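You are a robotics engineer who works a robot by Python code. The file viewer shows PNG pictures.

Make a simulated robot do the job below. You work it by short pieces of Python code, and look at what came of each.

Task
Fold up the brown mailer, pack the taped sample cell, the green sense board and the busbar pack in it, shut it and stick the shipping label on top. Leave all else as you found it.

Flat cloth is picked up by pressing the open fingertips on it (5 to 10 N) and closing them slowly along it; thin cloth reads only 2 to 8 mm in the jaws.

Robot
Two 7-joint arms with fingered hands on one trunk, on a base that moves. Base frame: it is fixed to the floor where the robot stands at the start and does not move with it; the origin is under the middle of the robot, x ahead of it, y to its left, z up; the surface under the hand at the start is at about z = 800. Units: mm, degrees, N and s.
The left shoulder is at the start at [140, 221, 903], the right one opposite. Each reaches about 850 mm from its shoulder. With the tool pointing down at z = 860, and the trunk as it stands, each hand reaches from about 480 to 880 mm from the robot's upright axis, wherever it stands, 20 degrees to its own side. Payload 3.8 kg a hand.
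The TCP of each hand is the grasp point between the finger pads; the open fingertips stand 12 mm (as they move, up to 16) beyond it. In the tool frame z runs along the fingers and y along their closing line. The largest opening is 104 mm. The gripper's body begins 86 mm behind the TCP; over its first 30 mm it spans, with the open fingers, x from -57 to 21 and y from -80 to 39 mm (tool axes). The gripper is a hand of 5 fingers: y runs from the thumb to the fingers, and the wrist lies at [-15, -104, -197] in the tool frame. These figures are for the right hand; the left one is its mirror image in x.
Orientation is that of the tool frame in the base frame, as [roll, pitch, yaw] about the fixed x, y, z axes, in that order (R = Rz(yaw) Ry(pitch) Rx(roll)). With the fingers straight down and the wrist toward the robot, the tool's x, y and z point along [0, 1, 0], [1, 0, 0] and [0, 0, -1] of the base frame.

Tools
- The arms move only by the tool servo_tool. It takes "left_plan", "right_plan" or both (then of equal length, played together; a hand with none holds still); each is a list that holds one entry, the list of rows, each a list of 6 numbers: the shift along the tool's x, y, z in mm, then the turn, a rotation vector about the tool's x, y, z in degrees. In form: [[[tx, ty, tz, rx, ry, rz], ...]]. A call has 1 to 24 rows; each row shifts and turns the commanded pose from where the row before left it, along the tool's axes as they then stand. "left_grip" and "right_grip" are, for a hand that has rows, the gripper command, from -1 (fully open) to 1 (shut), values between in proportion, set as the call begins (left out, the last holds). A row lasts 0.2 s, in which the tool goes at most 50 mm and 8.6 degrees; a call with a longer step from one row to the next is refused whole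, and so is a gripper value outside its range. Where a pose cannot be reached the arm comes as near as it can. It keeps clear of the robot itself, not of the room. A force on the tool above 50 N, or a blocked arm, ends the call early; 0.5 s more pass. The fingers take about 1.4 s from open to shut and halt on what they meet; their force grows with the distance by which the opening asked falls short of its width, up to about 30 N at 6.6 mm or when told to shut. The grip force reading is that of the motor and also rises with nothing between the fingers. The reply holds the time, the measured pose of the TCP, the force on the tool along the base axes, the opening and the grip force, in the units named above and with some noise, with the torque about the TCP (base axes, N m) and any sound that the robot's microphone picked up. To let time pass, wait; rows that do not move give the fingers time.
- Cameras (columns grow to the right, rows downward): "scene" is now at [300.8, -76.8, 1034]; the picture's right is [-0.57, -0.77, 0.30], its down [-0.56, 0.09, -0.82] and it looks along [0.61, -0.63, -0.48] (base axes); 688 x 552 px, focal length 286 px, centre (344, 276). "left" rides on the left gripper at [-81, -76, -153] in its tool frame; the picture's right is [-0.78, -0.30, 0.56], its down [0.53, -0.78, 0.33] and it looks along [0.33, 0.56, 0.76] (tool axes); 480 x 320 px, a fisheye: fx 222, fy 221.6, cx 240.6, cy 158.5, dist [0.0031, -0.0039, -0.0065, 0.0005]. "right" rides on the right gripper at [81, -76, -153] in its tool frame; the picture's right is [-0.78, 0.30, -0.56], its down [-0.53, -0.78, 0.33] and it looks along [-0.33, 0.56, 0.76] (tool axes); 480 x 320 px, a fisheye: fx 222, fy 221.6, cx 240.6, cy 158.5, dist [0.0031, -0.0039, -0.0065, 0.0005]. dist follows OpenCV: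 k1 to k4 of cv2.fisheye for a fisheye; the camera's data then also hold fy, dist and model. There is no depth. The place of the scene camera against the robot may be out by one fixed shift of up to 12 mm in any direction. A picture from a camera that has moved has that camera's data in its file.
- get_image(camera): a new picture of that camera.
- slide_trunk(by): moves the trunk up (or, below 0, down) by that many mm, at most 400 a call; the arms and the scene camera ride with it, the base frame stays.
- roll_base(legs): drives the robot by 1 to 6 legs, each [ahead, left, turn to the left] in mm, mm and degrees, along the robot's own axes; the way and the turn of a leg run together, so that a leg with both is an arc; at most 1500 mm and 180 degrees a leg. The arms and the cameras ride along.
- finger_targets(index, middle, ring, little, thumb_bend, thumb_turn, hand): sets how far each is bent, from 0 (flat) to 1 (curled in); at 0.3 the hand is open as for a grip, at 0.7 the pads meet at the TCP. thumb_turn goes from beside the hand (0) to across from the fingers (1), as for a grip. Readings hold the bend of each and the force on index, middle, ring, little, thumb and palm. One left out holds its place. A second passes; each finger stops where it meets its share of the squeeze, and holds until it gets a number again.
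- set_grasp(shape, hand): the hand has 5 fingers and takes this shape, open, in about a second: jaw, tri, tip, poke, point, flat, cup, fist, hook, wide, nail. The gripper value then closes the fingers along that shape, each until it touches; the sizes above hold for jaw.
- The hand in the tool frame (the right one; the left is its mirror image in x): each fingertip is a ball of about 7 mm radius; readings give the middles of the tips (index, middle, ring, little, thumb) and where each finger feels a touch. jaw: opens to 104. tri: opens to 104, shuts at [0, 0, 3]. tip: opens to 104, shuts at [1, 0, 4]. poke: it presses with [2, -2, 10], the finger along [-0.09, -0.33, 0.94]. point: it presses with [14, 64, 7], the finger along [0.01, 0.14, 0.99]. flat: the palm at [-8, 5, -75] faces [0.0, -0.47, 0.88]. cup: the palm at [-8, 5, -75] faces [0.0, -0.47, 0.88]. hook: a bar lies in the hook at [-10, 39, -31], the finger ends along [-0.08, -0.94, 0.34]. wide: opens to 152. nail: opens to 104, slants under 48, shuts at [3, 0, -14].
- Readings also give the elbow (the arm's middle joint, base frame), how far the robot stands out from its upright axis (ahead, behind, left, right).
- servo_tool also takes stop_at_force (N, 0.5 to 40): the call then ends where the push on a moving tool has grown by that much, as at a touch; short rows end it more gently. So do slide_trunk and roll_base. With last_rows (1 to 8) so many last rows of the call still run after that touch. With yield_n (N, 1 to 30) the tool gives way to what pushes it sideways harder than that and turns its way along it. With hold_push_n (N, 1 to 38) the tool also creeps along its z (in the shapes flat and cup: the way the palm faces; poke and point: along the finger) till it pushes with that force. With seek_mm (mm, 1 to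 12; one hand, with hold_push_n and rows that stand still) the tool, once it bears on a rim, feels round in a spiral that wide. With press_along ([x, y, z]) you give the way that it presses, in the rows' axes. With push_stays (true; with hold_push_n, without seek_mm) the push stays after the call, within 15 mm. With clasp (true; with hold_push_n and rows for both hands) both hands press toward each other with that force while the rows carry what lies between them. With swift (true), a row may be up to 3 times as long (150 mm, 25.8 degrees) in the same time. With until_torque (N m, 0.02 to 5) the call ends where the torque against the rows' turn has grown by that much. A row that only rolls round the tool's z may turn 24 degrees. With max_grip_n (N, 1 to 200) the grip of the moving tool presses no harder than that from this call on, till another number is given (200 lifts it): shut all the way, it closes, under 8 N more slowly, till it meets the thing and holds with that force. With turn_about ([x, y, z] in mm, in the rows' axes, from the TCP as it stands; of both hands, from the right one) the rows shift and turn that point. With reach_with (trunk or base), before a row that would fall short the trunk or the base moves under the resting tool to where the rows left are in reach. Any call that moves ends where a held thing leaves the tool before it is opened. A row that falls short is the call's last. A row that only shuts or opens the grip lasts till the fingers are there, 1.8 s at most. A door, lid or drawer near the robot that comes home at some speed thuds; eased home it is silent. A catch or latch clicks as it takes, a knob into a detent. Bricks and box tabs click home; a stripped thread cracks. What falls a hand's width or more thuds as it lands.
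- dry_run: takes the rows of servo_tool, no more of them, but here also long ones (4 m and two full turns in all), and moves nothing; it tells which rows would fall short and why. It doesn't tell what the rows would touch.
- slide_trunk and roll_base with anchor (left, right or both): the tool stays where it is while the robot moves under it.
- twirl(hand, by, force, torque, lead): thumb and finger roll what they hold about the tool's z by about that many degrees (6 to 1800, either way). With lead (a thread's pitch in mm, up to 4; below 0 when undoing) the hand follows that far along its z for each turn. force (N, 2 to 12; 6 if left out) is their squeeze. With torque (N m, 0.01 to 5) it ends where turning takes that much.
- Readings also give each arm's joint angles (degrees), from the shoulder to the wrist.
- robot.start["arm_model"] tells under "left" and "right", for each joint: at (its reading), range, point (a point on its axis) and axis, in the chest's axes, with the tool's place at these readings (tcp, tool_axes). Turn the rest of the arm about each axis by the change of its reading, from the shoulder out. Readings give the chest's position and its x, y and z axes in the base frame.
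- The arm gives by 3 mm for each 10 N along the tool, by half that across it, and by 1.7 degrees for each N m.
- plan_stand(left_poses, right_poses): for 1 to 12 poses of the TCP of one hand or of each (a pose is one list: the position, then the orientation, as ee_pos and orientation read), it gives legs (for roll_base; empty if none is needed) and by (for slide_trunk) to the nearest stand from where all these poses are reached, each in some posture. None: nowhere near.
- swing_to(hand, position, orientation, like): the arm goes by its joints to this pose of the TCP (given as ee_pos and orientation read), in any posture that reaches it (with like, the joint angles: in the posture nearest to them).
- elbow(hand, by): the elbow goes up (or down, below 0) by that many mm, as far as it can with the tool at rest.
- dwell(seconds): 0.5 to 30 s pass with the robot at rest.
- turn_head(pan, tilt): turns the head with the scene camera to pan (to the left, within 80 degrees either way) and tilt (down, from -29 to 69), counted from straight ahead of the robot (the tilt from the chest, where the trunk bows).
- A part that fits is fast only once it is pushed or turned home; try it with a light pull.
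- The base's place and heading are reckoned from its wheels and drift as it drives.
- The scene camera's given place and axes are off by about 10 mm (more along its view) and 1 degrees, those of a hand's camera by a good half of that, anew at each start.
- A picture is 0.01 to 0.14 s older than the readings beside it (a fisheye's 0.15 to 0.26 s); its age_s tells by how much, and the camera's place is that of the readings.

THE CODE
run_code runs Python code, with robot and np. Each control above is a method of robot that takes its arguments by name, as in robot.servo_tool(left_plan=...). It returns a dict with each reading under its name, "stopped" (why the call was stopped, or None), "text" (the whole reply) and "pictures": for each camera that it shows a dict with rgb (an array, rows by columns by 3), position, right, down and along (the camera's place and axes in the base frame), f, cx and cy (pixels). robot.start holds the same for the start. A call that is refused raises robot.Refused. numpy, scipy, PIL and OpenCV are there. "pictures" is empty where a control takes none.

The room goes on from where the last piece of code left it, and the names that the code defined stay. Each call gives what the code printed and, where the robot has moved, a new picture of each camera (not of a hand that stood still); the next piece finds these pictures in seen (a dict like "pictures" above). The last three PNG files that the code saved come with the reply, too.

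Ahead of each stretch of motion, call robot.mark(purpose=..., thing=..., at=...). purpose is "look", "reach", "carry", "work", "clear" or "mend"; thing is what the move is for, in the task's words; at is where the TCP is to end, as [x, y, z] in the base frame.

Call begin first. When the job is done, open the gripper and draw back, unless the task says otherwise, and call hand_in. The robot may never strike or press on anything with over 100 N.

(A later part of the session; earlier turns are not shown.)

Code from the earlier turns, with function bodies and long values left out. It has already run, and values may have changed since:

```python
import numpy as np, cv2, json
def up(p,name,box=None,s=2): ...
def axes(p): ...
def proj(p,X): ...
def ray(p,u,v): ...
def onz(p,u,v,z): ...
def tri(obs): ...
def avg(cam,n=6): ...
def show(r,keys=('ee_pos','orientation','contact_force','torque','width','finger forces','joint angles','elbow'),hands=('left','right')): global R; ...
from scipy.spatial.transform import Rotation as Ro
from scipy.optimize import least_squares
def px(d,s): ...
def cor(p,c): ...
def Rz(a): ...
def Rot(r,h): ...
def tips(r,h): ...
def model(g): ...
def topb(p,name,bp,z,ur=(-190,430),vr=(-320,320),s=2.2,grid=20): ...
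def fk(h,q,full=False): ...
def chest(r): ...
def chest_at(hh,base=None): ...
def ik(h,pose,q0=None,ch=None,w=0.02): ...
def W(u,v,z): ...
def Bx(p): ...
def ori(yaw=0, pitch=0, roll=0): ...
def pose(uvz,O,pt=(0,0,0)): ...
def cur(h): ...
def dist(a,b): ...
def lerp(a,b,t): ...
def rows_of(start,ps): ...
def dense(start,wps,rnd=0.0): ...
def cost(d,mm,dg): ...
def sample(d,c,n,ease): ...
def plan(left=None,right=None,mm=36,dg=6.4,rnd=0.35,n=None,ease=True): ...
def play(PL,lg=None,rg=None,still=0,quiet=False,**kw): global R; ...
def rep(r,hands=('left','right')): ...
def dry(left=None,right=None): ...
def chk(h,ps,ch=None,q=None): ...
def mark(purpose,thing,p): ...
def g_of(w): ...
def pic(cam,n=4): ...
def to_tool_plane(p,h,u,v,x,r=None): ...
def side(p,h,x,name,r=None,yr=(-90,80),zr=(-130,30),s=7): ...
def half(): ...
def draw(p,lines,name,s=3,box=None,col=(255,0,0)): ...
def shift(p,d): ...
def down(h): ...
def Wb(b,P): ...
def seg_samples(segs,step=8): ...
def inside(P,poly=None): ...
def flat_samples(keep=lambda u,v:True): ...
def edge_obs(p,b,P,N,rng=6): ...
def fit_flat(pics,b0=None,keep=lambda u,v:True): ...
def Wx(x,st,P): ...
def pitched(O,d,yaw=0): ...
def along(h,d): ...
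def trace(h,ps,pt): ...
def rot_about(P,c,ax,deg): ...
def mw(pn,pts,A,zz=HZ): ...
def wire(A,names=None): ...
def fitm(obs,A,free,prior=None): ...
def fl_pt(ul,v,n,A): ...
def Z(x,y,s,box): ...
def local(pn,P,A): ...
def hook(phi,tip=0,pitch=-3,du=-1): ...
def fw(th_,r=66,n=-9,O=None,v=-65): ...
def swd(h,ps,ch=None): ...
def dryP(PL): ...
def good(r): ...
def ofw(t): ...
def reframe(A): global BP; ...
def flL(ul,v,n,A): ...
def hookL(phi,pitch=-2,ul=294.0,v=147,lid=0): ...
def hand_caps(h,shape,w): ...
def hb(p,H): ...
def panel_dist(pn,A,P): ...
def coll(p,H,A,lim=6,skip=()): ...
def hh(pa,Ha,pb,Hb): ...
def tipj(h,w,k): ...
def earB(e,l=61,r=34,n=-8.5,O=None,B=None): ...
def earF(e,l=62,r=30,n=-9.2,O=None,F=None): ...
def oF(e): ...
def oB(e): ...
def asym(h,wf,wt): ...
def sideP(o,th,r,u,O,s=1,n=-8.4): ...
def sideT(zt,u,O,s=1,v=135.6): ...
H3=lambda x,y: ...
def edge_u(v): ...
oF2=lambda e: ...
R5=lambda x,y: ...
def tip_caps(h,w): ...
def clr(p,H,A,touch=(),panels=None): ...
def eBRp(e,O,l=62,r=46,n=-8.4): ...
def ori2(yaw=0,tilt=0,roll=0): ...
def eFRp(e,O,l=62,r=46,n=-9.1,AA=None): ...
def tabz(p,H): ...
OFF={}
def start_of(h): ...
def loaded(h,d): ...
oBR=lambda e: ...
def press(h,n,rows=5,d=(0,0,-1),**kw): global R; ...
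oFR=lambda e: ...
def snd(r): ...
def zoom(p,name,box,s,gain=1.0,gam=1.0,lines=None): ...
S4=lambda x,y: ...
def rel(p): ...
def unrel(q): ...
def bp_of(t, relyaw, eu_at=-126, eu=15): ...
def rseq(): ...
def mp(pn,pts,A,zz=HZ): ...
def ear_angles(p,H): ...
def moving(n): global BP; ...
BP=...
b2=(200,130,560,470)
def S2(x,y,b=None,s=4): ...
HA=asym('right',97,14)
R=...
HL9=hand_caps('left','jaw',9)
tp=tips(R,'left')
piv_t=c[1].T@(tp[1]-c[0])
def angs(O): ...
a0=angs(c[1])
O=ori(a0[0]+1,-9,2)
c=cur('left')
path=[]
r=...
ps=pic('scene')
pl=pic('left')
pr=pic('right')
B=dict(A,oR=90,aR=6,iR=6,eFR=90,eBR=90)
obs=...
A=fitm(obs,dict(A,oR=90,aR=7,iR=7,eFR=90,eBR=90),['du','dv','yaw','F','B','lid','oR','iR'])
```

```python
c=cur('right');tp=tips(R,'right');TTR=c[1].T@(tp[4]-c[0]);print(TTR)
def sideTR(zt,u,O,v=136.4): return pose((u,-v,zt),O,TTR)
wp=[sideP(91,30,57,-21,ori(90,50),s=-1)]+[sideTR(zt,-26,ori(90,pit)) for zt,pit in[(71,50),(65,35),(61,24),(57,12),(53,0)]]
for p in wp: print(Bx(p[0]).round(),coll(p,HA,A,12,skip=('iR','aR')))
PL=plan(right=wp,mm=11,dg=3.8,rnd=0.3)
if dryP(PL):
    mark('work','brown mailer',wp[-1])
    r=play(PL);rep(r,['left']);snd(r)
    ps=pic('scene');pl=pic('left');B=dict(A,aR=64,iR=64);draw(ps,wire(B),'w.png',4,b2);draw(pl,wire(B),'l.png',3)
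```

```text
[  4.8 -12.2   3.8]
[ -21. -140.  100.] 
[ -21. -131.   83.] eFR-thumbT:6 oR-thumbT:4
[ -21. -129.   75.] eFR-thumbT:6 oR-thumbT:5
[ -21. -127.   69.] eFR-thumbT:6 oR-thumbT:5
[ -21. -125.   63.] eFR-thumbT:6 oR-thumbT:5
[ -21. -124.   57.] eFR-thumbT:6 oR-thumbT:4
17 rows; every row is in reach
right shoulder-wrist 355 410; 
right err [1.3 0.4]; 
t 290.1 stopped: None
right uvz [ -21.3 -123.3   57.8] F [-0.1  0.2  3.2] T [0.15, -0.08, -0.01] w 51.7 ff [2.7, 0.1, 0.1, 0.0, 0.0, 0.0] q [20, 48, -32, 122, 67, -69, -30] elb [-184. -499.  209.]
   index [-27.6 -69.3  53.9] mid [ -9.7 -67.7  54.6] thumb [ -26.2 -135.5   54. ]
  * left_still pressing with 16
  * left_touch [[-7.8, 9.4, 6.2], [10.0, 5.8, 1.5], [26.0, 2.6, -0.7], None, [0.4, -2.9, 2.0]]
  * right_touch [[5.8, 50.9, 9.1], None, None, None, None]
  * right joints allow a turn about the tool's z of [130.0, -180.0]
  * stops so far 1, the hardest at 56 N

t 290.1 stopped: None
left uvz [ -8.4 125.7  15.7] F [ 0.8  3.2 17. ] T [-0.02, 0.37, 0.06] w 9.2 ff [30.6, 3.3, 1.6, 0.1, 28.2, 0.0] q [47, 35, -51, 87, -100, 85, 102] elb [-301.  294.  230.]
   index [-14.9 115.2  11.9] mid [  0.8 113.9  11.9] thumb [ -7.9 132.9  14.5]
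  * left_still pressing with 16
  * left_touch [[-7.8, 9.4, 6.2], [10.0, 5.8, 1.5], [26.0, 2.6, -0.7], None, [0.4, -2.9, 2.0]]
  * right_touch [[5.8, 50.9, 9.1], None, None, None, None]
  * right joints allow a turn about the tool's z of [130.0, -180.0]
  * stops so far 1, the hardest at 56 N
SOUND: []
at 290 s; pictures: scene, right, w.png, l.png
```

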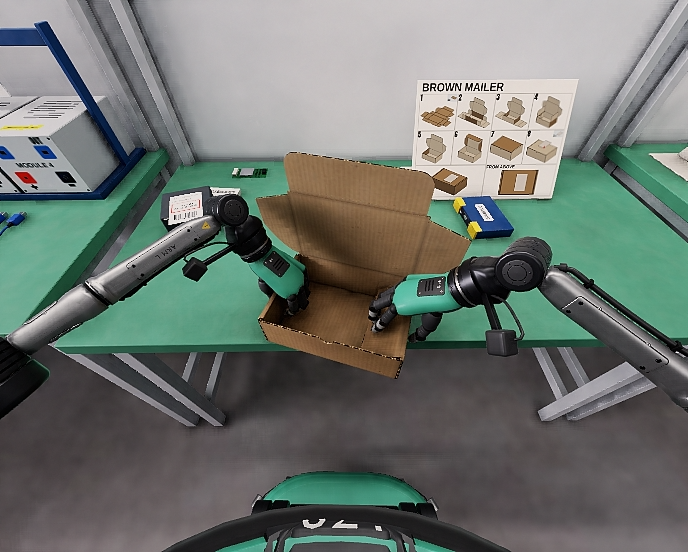

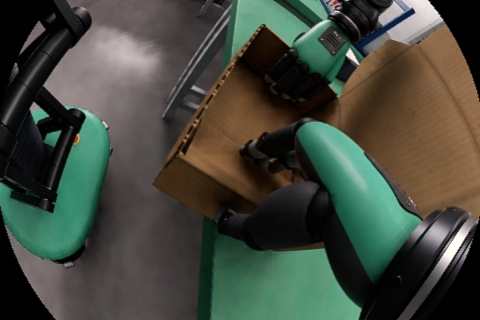

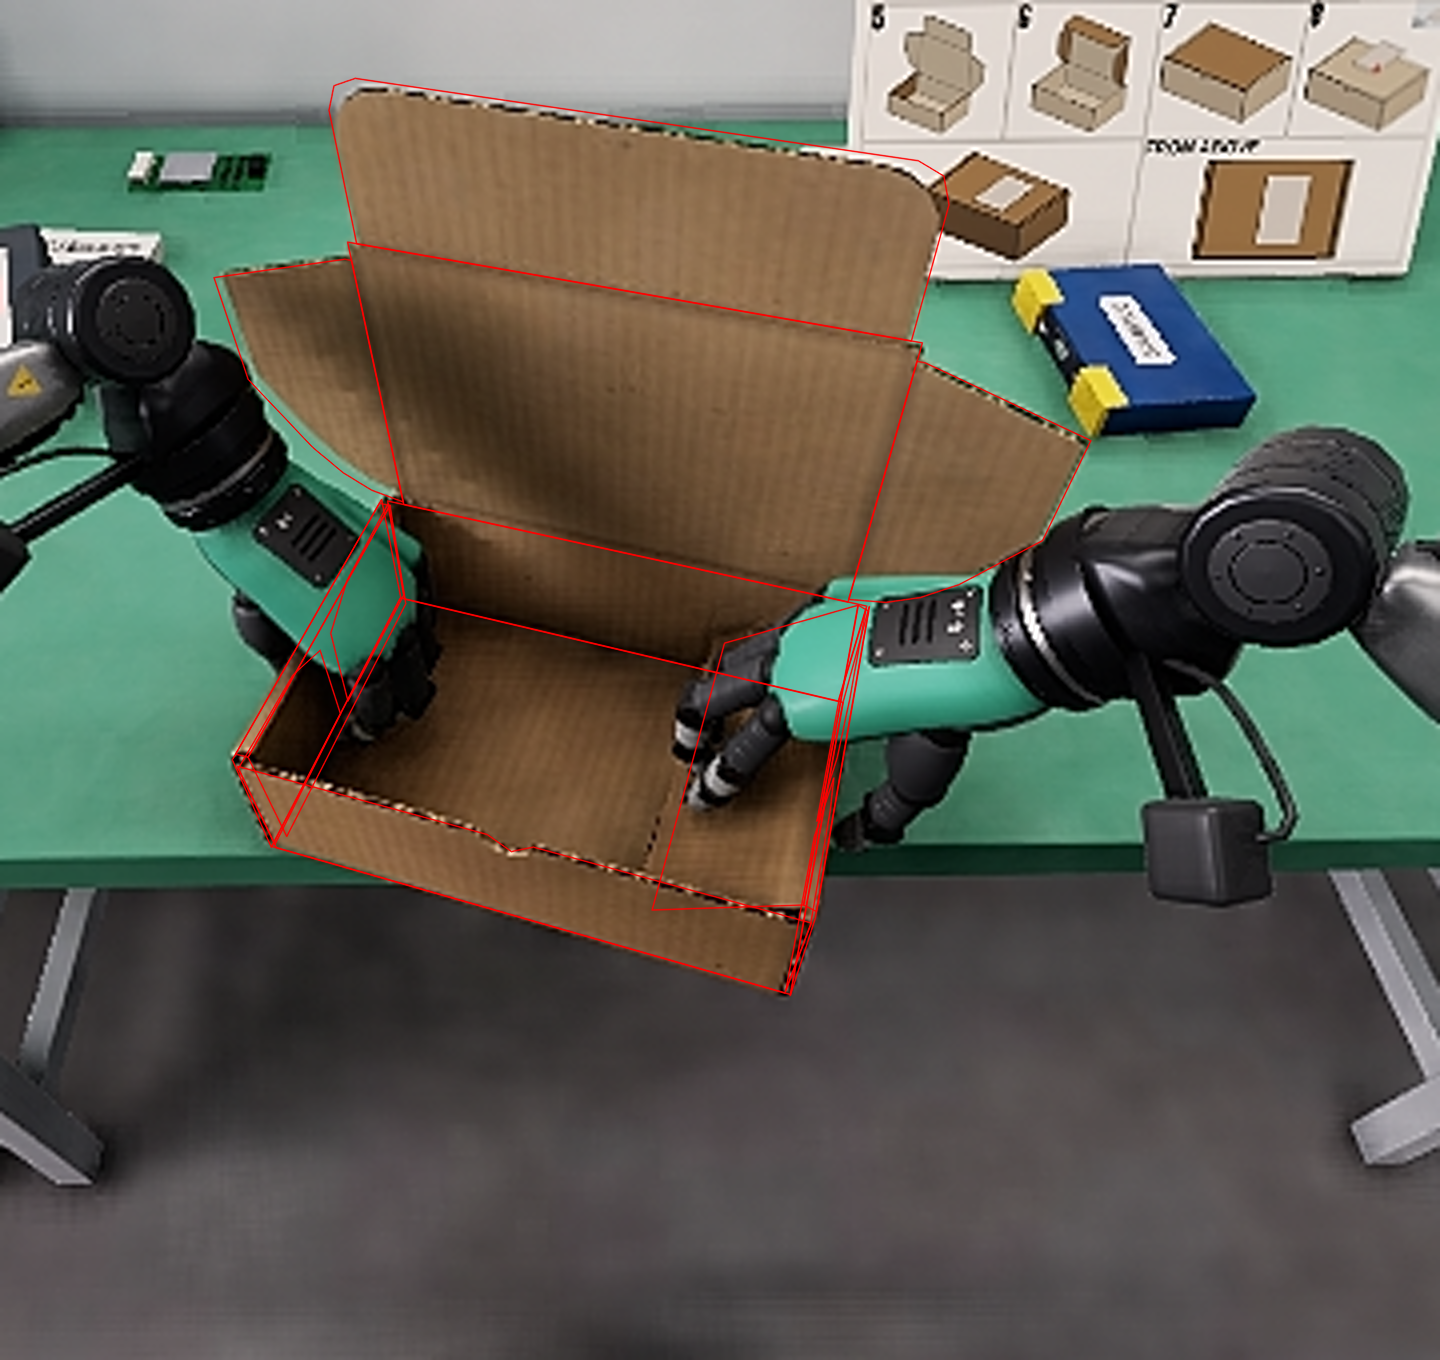

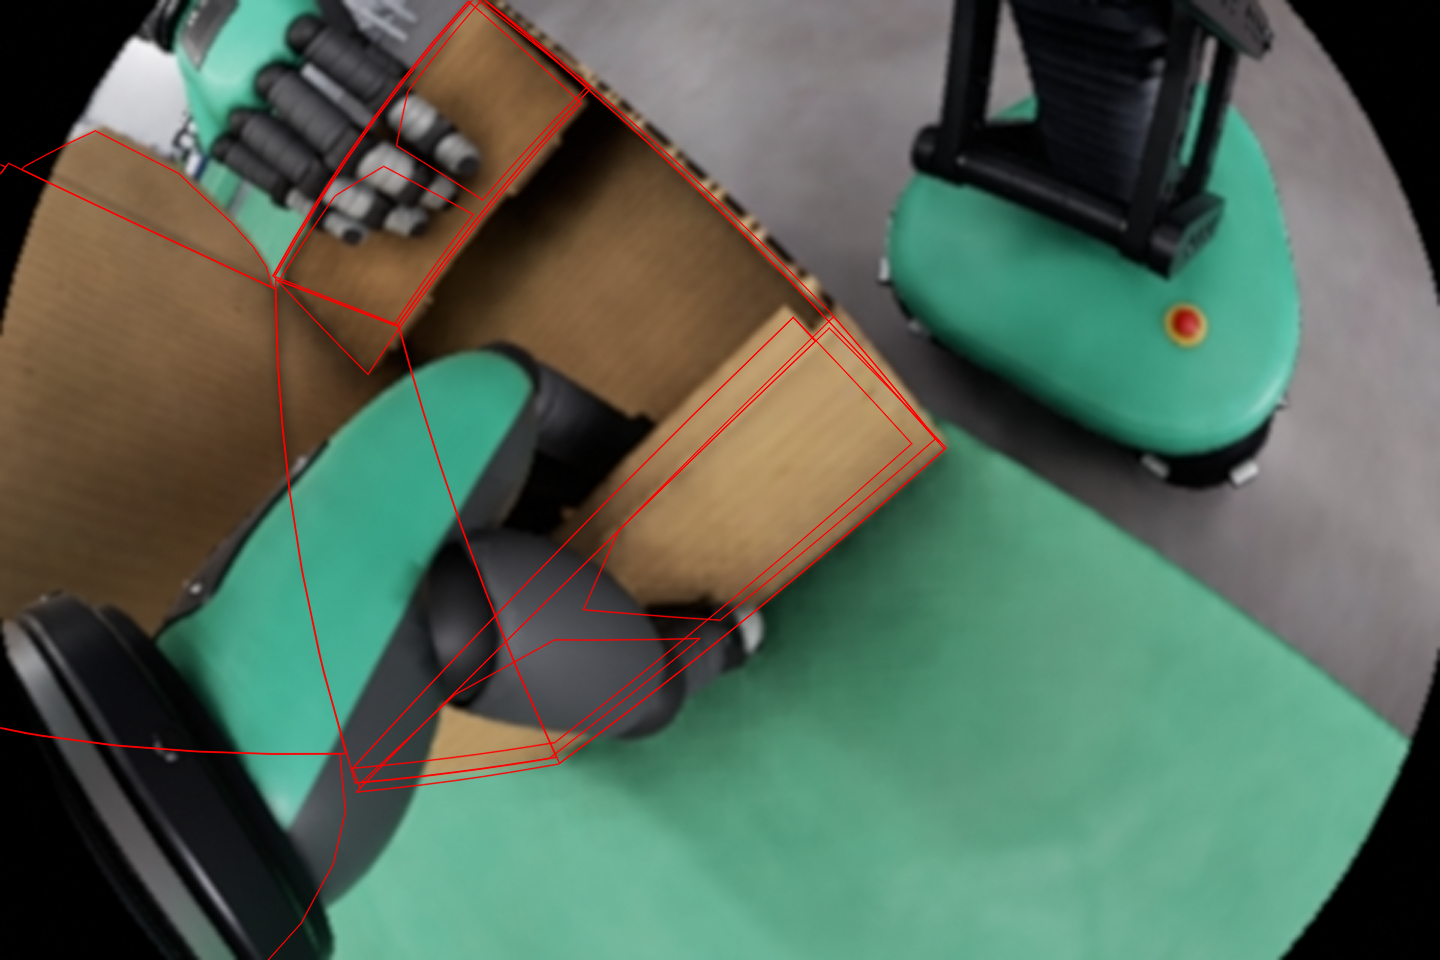

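```python
p=pose((-22,-123.5,27),ori(90,-4,11));c=cur('right')
print(coll(p,hand_caps('right','jaw',25),dict(A,aR=80,iR=80),8))
PL=dict(right=[lerp(c,p,t) for t in(0.15,0.35,0.55,0.75,0.9,1.0)])
mark('work','brown mailer',p)
r=play(PL,rg=1,still=3,max_grip_n=8);rep(r,['left']);snd(r)
ps=pic('scene');pl=pic('left');B=dict(A,aR=80,iR=80);draw(ps,wire(B),'w.png',4,b2);zoom(pl,'l.png',(40,0,240,140),7,1.5,0.8)
```

```text
iR-index:-3 iR-indexT:-7 iR-little:1 iR-littleT:-7 iR-middle:-5 iR-middleT:-7 iR-ring:-4 iR-ringT:-7
right err [1.5 0.2]; 
t 292.0 stopped: None
right uvz [ -20.8 -124.4   27.4] F [-1.1 -1.5  2.1] T [0.05, -0.07, 0.07] w 53.6 ff [0.1, 0.6, 1.0, 0.1, 3.7, 0.0] q [25, 42, -36, 110, 73, -76, -32] elb [-166. -476.  196.]
   index [-27.7 -75.2  20.5] mid [-11.6 -73.3  17.8] thumb [ -21.3 -131.1   27.6]
  * left_mean force [2.11, 3.28, 16.9]
  * left_still pressing with 16
  * left_touch [[-7.3, 10.0, 6.5], [9.5, 6.3, 2.1], [26.0, 2.5, -0.6], None, [0.2, -3.0, 2.0]]
  * right_mean force [-1.4, -2.01, 2.33]
  * right_touch [None, [-12.7, 45.5, 6.9], [-28.1, 43.8, 3.2], None, [1.4, -1.6, 1.3]]
  * right joints allow a turn about the tool's z of [110.0, -160.0]
  * stops so far 1, the hardest at 56 N

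t 292.0 stopped: None
left uvz [ -8.3 125.6  15.7] F [ 1.   4.8 16.8] T [-0.09, 0.38, 0.04] w 9.2 ff [30.4, 3.2, 1.7, 0.0, 28.4, 0.0] q [47, 36, -51, 87, -100, 85, 102] elb [-301.  294.  230.]
   index [-14.9 115.1  11.9] mid [  0.8 113.8  11.9] thumb [ -7.8 132.8  14.5]
  * left_mean force [2.11, 3.28, 16.9]
  * left_still pressing with 16
  * left_touch [[-7.3, 10.0, 6.5], [9.5, 6.3, 2.1], [26.0, 2.5, -0.6], None, [0.2, -3.0, 2.0]]
  * right_mean force [-1.4, -2.01, 2.33]
  * right_touch [None, [-12.7, 45.5, 6.9], [-28.1, 43.8, 3.2], None, [1.4, -1.6, 1.3]]
  * right joints allow a turn about the tool's z of [110.0, -160.0]
  * stops so far 1, the hardest at 56 N
SOUND: []
at 292 s; pictures: scene, right, w.png, l.png
```

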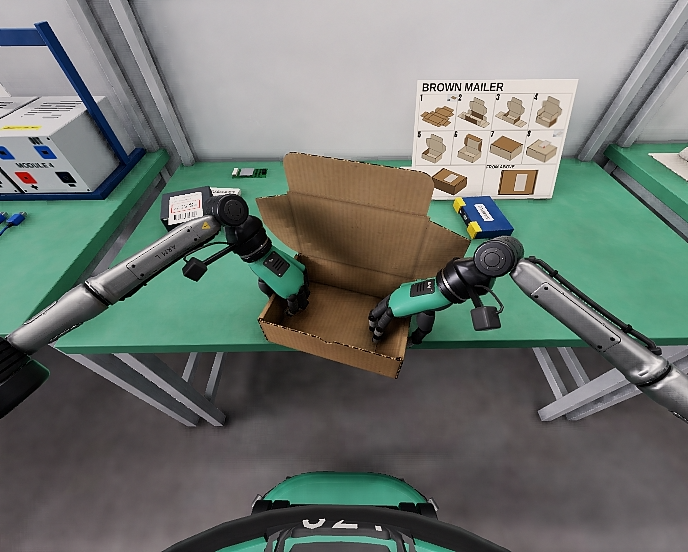

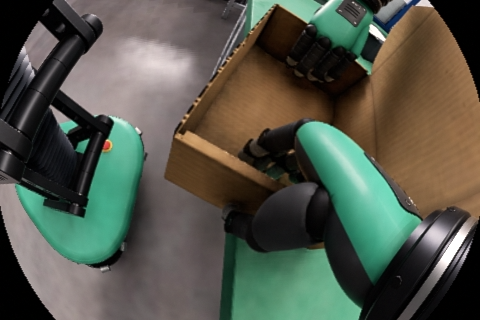

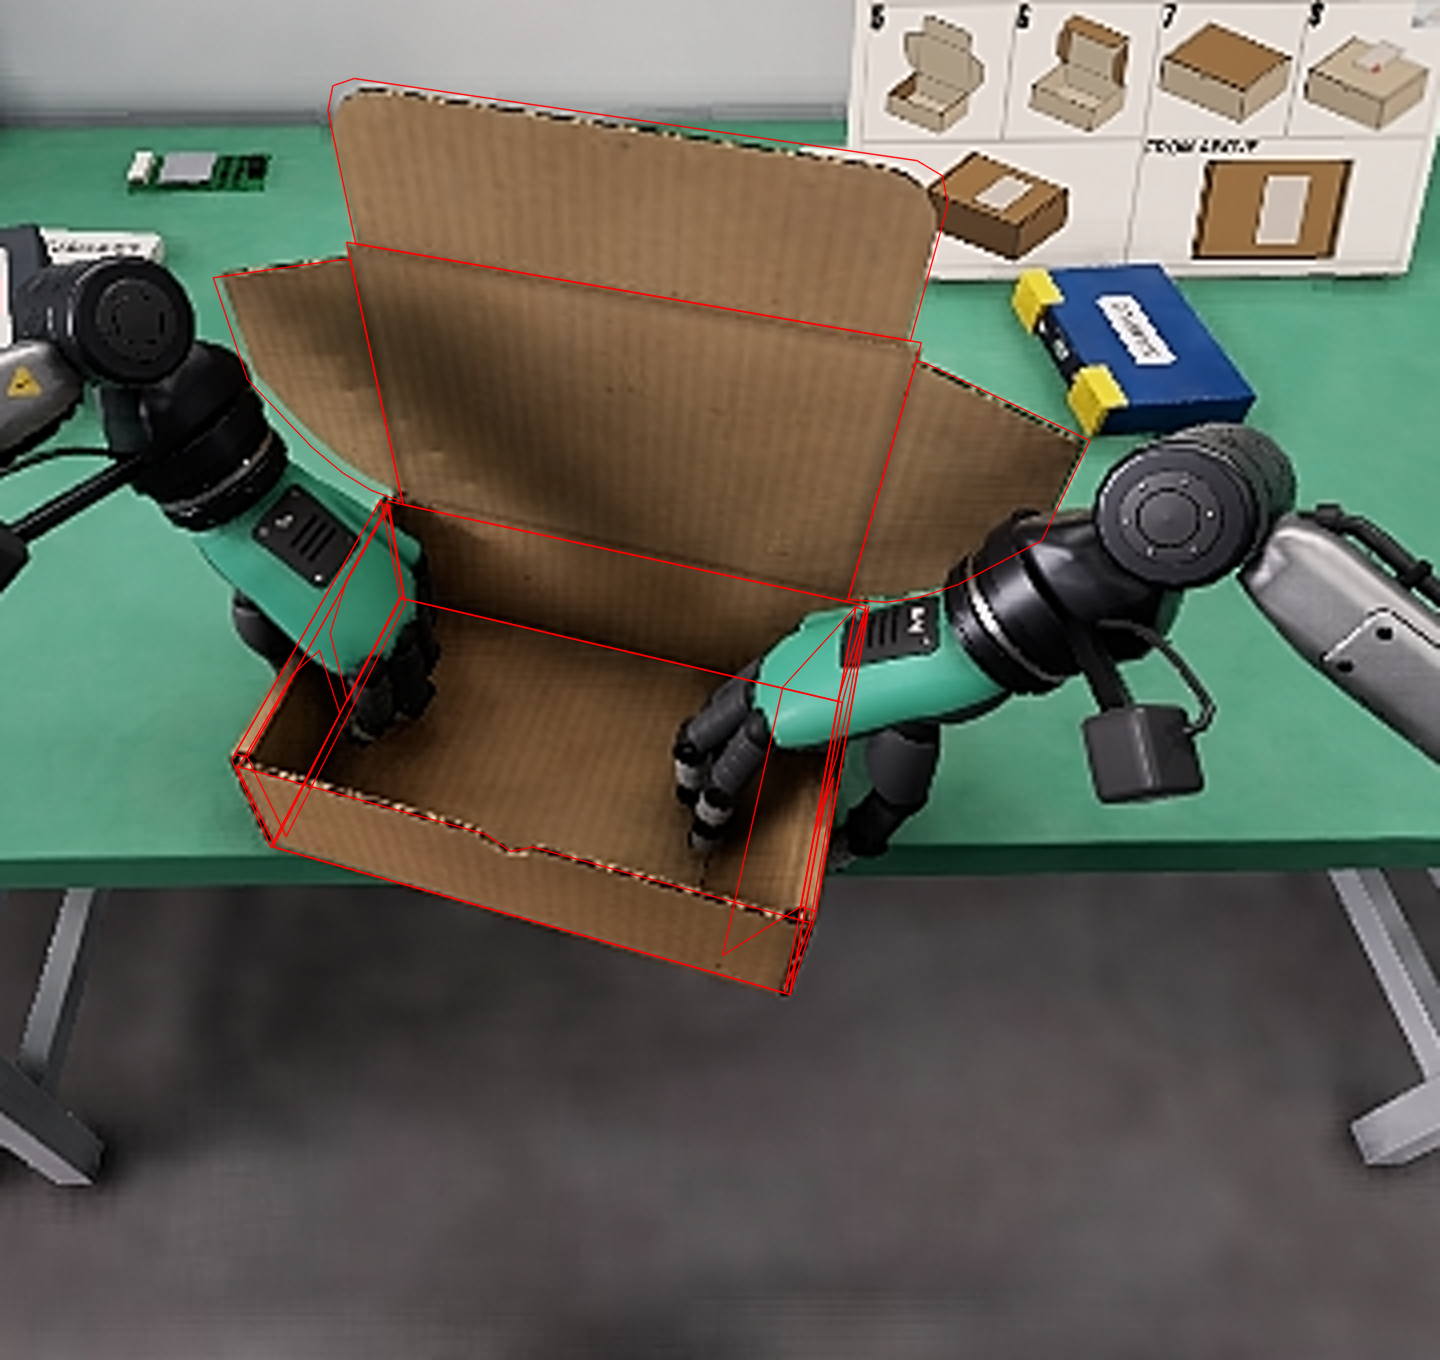

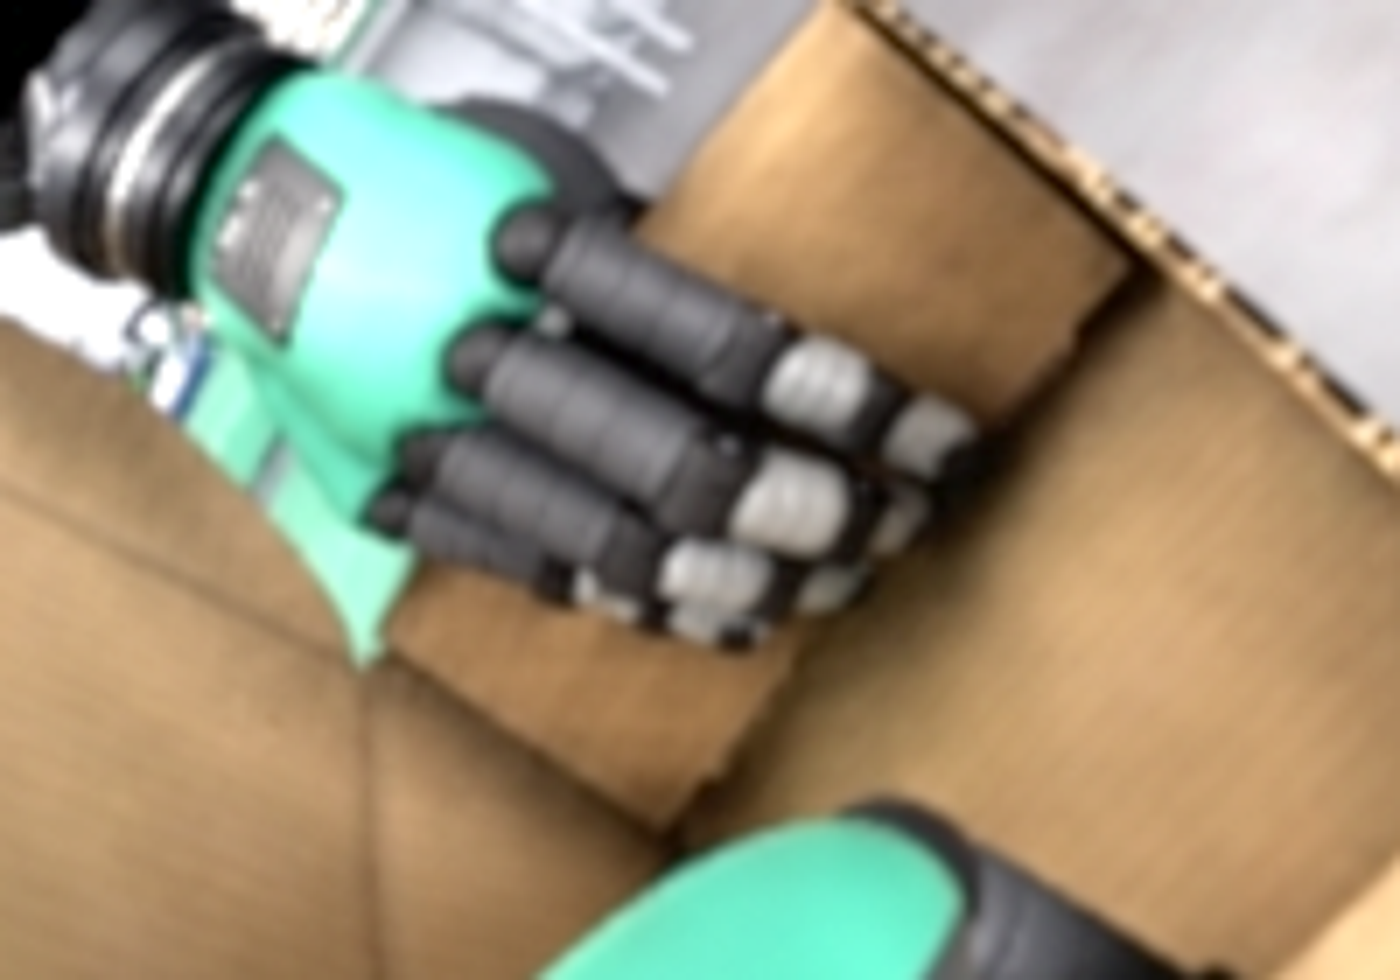

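```python
c=cur('right');p=pose((-21,-123.5,26),ori(90,5,11))
PL=dict(right=[lerp(c,p,t) for t in(0.05,0.15,0.3,0.5,0.7,0.87,1.0)])
r=play(PL,rg=1,still=3,max_grip_n=200);rep(r,['left']);snd(r)
ps=pic('scene');pl=pic('left');B=dict(A,aR=88,iR=90);draw(ps,wire(B),'w.png',4,b2);zoom(pl,'l.png',(40,0,240,140),7,1.5,0.8)
```

```text
right err [5.3 0.7]; 
t 294.5 stopped: None
right uvz [ -22.7 -128.4   25. ] F [ -1.9 -15.1   4.2] T [0.04, 0.0, 0.03] w 40.2 ff [5.2, 2.6, 0.1, 0.0, 23.3, 0.1] q [18, 44, -31, 110, 79, -69, -39] elb [-186. -490.  195.]
   index [-29.6 -90.4  22.7] mid [-12.8 -89.2  21.7] thumb [ -23.1 -128.3   25.1]
  * left_mean force [3.27, 7.49, 16.48]
  * left_still pressing with 16
  * left_touch [[-6.6, 9.7, 5.7], [9.4, 4.7, 1.7], [27.2, 2.3, 0.0], None, [0.2, -3.6, 2.5]]
  * right_mean force [-7.01, -13.01, 3.51]
  * right_touch [[5.9, 33.7, 6.9], [-10.9, 33.9, 4.6], None, None, [0.7, 4.8, 1.1]]
  * right joints allow a turn about the tool's z of [120.0, -160.0]
  * stops so far 1, the hardest at 56 N

t 294.5 stopped: None
left uvz [ -7.9 126.8  15.9] F [-0.6  9.2 17.3] T [0.0, 0.26, -0.02] w 8.9 ff [29.0, 3.3, 1.1, 0.1, 30.1, 0.0] q [47, 36, -51, 87, -101, 85, 102] elb [-300.  294.  227.]
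   index [-14.9 117.7  11.4] mid [  1.9 115.9  13.2] thumb [ -8.2 134.1  13.9]
  * left_mean force [3.27, 7.49, 16.48]
  * left_still pressing with 16
  * left_touch [[-6.6, 9.7, 5.7], [9.4, 4.7, 1.7], [27.2, 2.3, 0.0], None, [0.2, -3.6, 2.5]]
  * right_mean force [-7.01, -13.01, 3.51]
  * right_touch [[5.9, 33.7, 6.9], [-10.9, 33.9, 4.6], None, None, [0.7, 4.8, 1.1]]
  * right joints allow a turn about the tool's z of [120.0, -160.0]
  * stops so far 1, the hardest at 56 N
SOUND: []
at 295 s; pictures: scene, right, w.png, l.png
```

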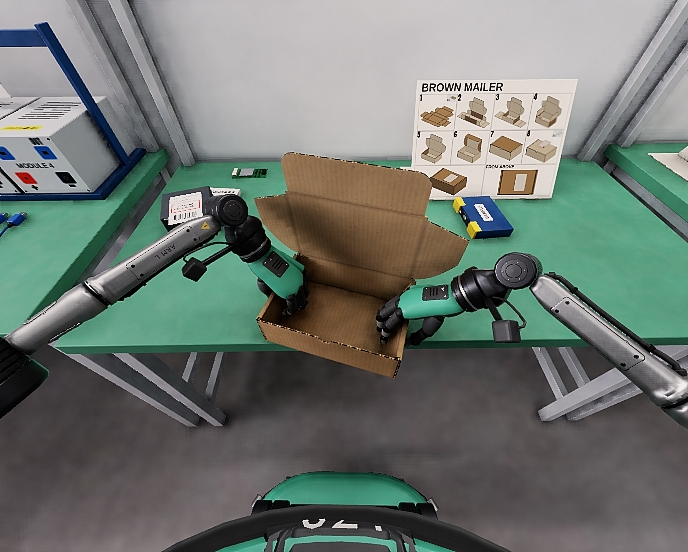

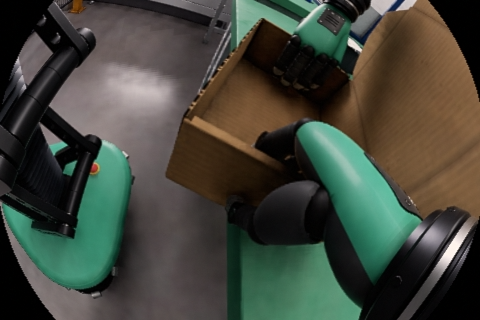

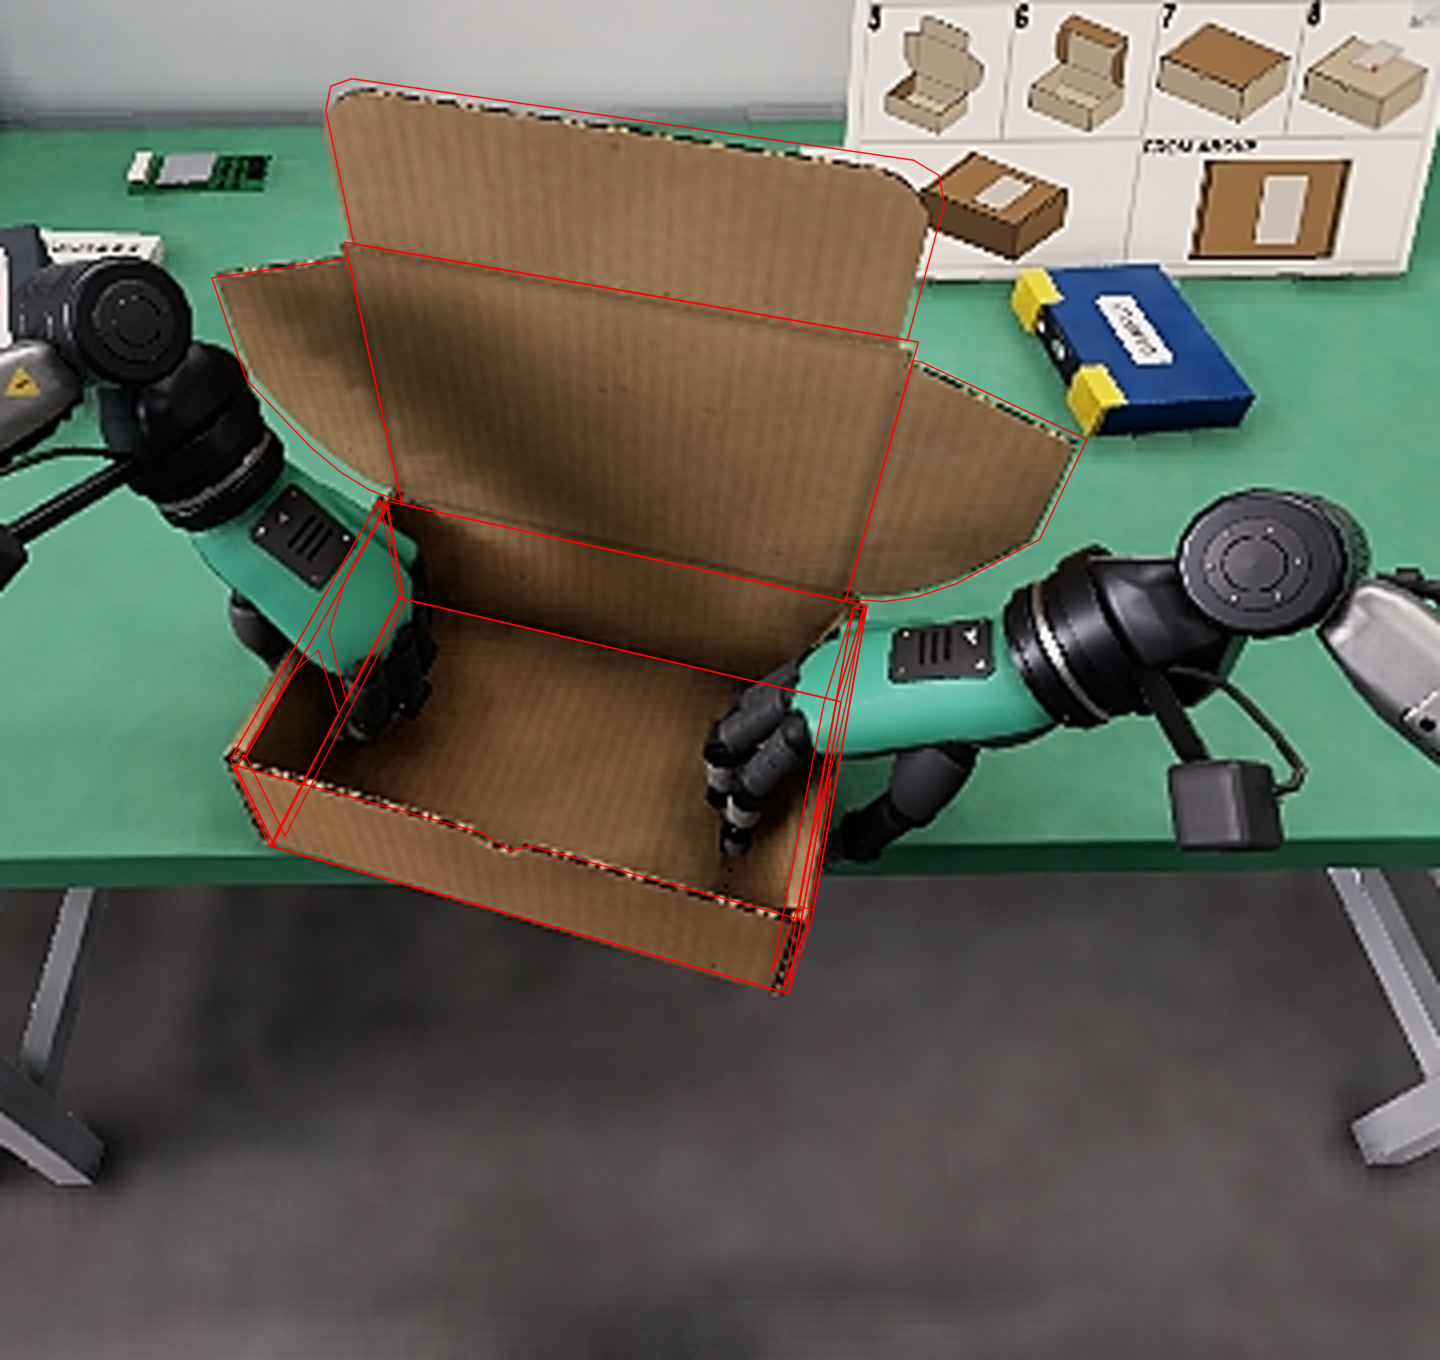

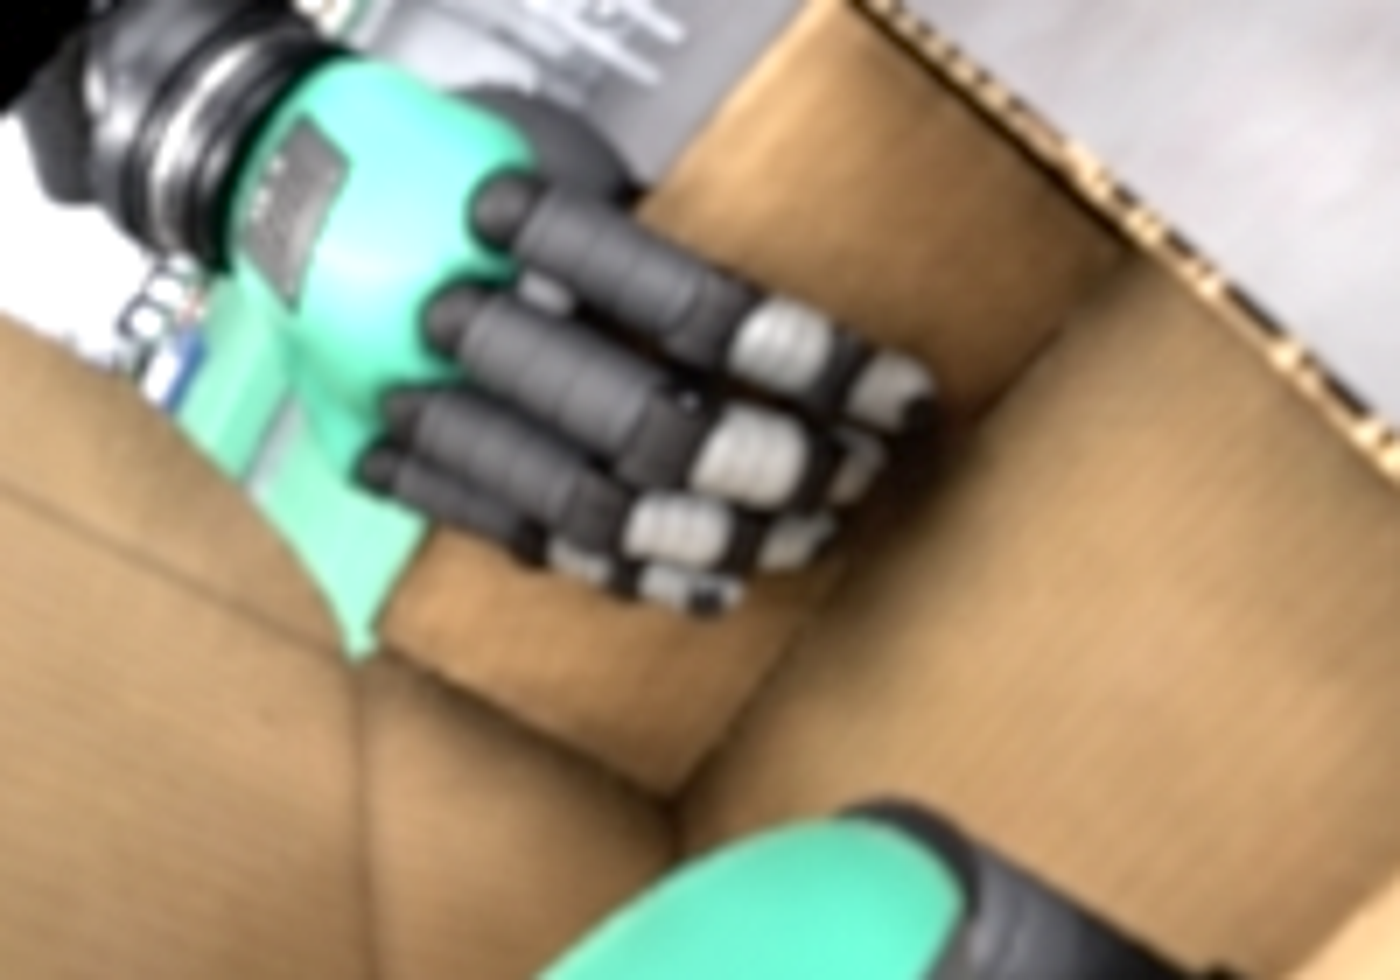

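```python
c0=pose((-21,-123.5,26),ori(90,5,11));c=cur('right');OFF['right']=(R,c0[0]-c[0])
p=pose((-22,-135,27),ori(90,9,11))
PL=dict(right=[lerp(c0,p,t) for t in(0.15,0.3,0.45,0.6,0.75,0.9,1.0)])
r=play(PL,rg=1,still=4);rep(r,['left']);snd(r)
pl=pic('left');zoom(pl,'l.png',(40,0,240,140),7,1.5,0.8)
```

```text
right err [2.5 1.6]; 
t 296.9 stopped: None
right uvz [ -24.4 -134.5   26.3] F [-1.6  4.3  4.3] T [-0.61, 0.22, 0.75] w 31.4 ff [7.9, 4.6, 0.7, 12.2, 22.7, 0.0] q [15, 46, -28, 111, 83, -67, -43] elb [-200. -503.  200.]
   index [-30.8 -96.9  27.8] mid [-13.9 -96.2  25.7] thumb [ -25.1 -131.5   24.4]
  * left_mean force [1.95, 1.63, 16.5]
  * left_still pressing with 16
  * left_touch [[-6.8, 8.5, 5.0], [9.5, 6.4, 2.0], [26.6, 2.7, 0.5], None, [-0.5, -3.0, 1.9]]
  * right_mean force [0.52, 4.59, 4.26]
  * right_touch [[5.9, 33.1, 5.6], [-10.1, 33.1, 4.4], [-28.0, 31.7, 2.0], [-47.6, 22.3, -59.7], [-0.3, 6.8, 1.8]]
  * right joints allow a turn about the tool's z of [130.0, -160.0]
  * stops so far 1, the hardest at 56 N

t 296.9 stopped: None
left uvz [ -7.8 126.1  14.3] F [ 1.   2.5 16.9] T [-0.02, 0.26, 0.02] w 9.0 ff [32.9, 4.2, 1.2, 0.0, 27.5, 0.1] q [47, 35, -51, 87, -101, 85, 102] elb [-301.  295.  226.]
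   index [-14.8 117.    9.8] mid [  0.9 114.   10.2] thumb [ -7.  133.1  13.1]
  * left_mean force [1.95, 1.63, 16.5]
  * left_still pressing with 16
  * left_touch [[-6.8, 8.5, 5.0], [9.5, 6.4, 2.0], [26.6, 2.7, 0.5], None, [-0.5, -3.0, 1.9]]
  * right_mean force [0.52, 4.59, 4.26]
  * right_touch [[5.9, 33.1, 5.6], [-10.1, 33.1, 4.4], [-28.0, 31.7, 2.0], [-47.6, 22.3, -59.7], [-0.3, 6.8, 1.8]]
  * right joints allow a turn about the tool's z of [130.0, -160.0]
  * stops so far 1, the hardest at 56 N
SOUND: []
at 297 s; pictures: scene, right, l.png
```

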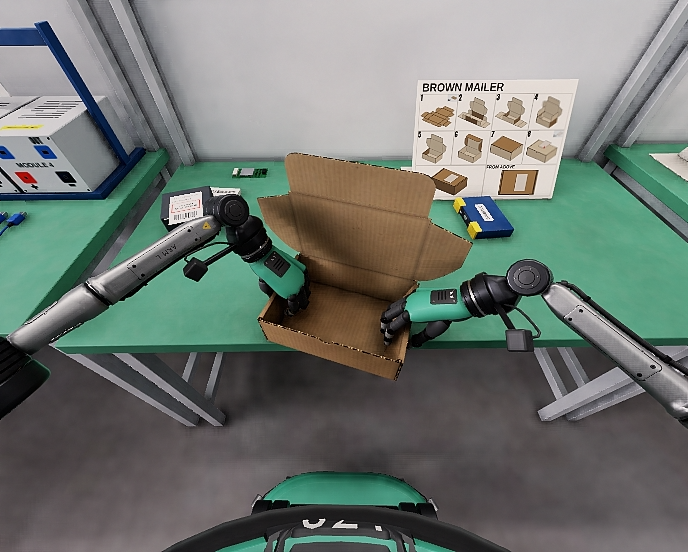

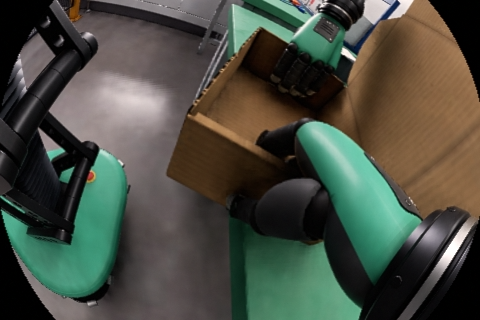

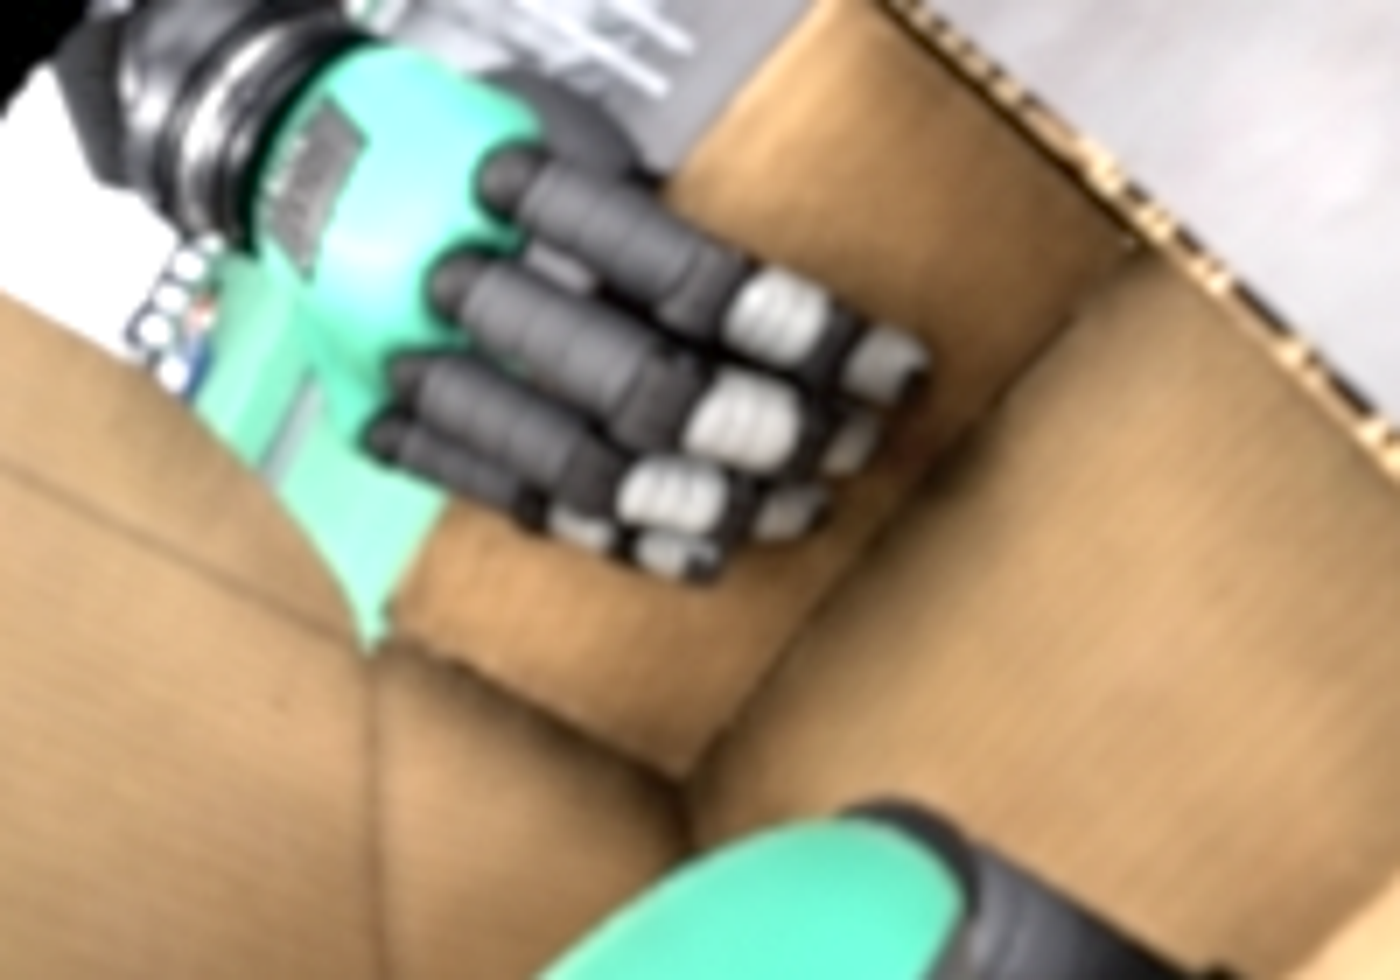

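```python
c=cur('right');tp=tips(R,'right');pv=(tp[0]+tp[1])/2;pvt=c[1].T@(pv-c[0]);print(pvt, c[1].T@(tp[4]-c[0]))
O1=ori(90,-8,7);path=[]
for t in(0.15,0.35,0.55,0.75,0.9,1.0):
    Ot=lerp(c,(c[0],O1),t)[1];path.append((pv+[0,0,1.0*t]-Ot@pvt,Ot))
OFF['right']=(R,(0,0,-1))
r=play(dict(right=path),rg=1,max_grip_n=9)
if not r['stopped']:
    c=cur('right');tp=tips(R,'right');pv=tp[4];pvt=c[1].T@(pv-c[0]);O2=ori(90,-1,7);path=[]
    for t in(0.0,0.1,0.25,0.45,0.65,0.85,1.0):
        Ot=lerp(c,(c[0],O2),t)[1];path.append((pv-Ot@pvt,Ot))
    r=play(dict(right=path),rg=1,max_grip_n=200,still=4);snd(r)
pl=pic('left');zoom(pl,'l.png',(40,0,240,140),7,1.5,0.8)
```

```text
[-2.6  37.65  4.3 ] [0.3 2.7 2.4]
right err [2.6 2.1]; 
t 298.8 stopped: None
right uvz [ -21.8 -134.7   36.6] F [-0.8  0.2 -0.3] T [0.04, -0.02, 0.09] w 31.2 ff [0.9, 2.3, 0.7, 0.0, 4.1, 0.0] q [25, 45, -36, 115, 69, -77, -28] elb [-170. -483.  203.]
   index [-28.2 -95.1  29. ] mid [-11.9 -96.1  26.7] thumb [ -22.4 -132.3   34. ]
  * left_still pressing with 16
  * left_touch [[-6.8, 9.3, 6.0], [10.6, 5.8, 1.7], [25.9, 2.9, -0.1], None, [-0.1, -2.6, 2.1]]
  * right_touch [[6.0, 35.4, 6.7], [-10.7, 35.2, 5.8], [-26.6, 33.6, 2.4], None, [-0.1, 7.2, 0.6]]
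  * right joints allow a turn about the tool's z of [100.0, -170.0]
  * stops so far 1, the hardest at 56 N
right err [3.5 1. ]; 
t 301.4 stopped: None
right uvz [ -24.1 -137.6   36.3] F [-0.4 -8.6 -0.2] T [-0.23, 0.07, 0.22] w 13.4 ff [6.1, 3.2, 0.3, 3.6, 22.0, 0.0] q [21, 46, -33, 115, 73, -72, -33] elb [-179. -496.  207.]
   index [ -30.2 -111.3   32.9] mid [ -14.8 -111.2   31.3] thumb [ -24.8 -130.1   35.4]
  * left_mean force [2.95, 4.52, 17.08]
  * left_still pressing with 16
  * left_touch [[-7.8, 8.6, 5.7], [10.2, 5.0, 2.0], [26.1, 3.3, 0.0], None, [0.0, -2.4, 1.7]]
  * right_mean force [-3.71, -7.45, 0.13]
  * right_touch [[6.2, 21.9, 4.3], [-9.6, 22.3, 2.8], None, [-45.8, 19.6, -55.6], [1.1, 12.7, 0.3]]
  * right joints allow a turn about the tool's z of [110.0, -160.0]
  * stops so far 1, the hardest at 56 N
SOUND: []
at 301 s; pictures: scene, right, l.png
```

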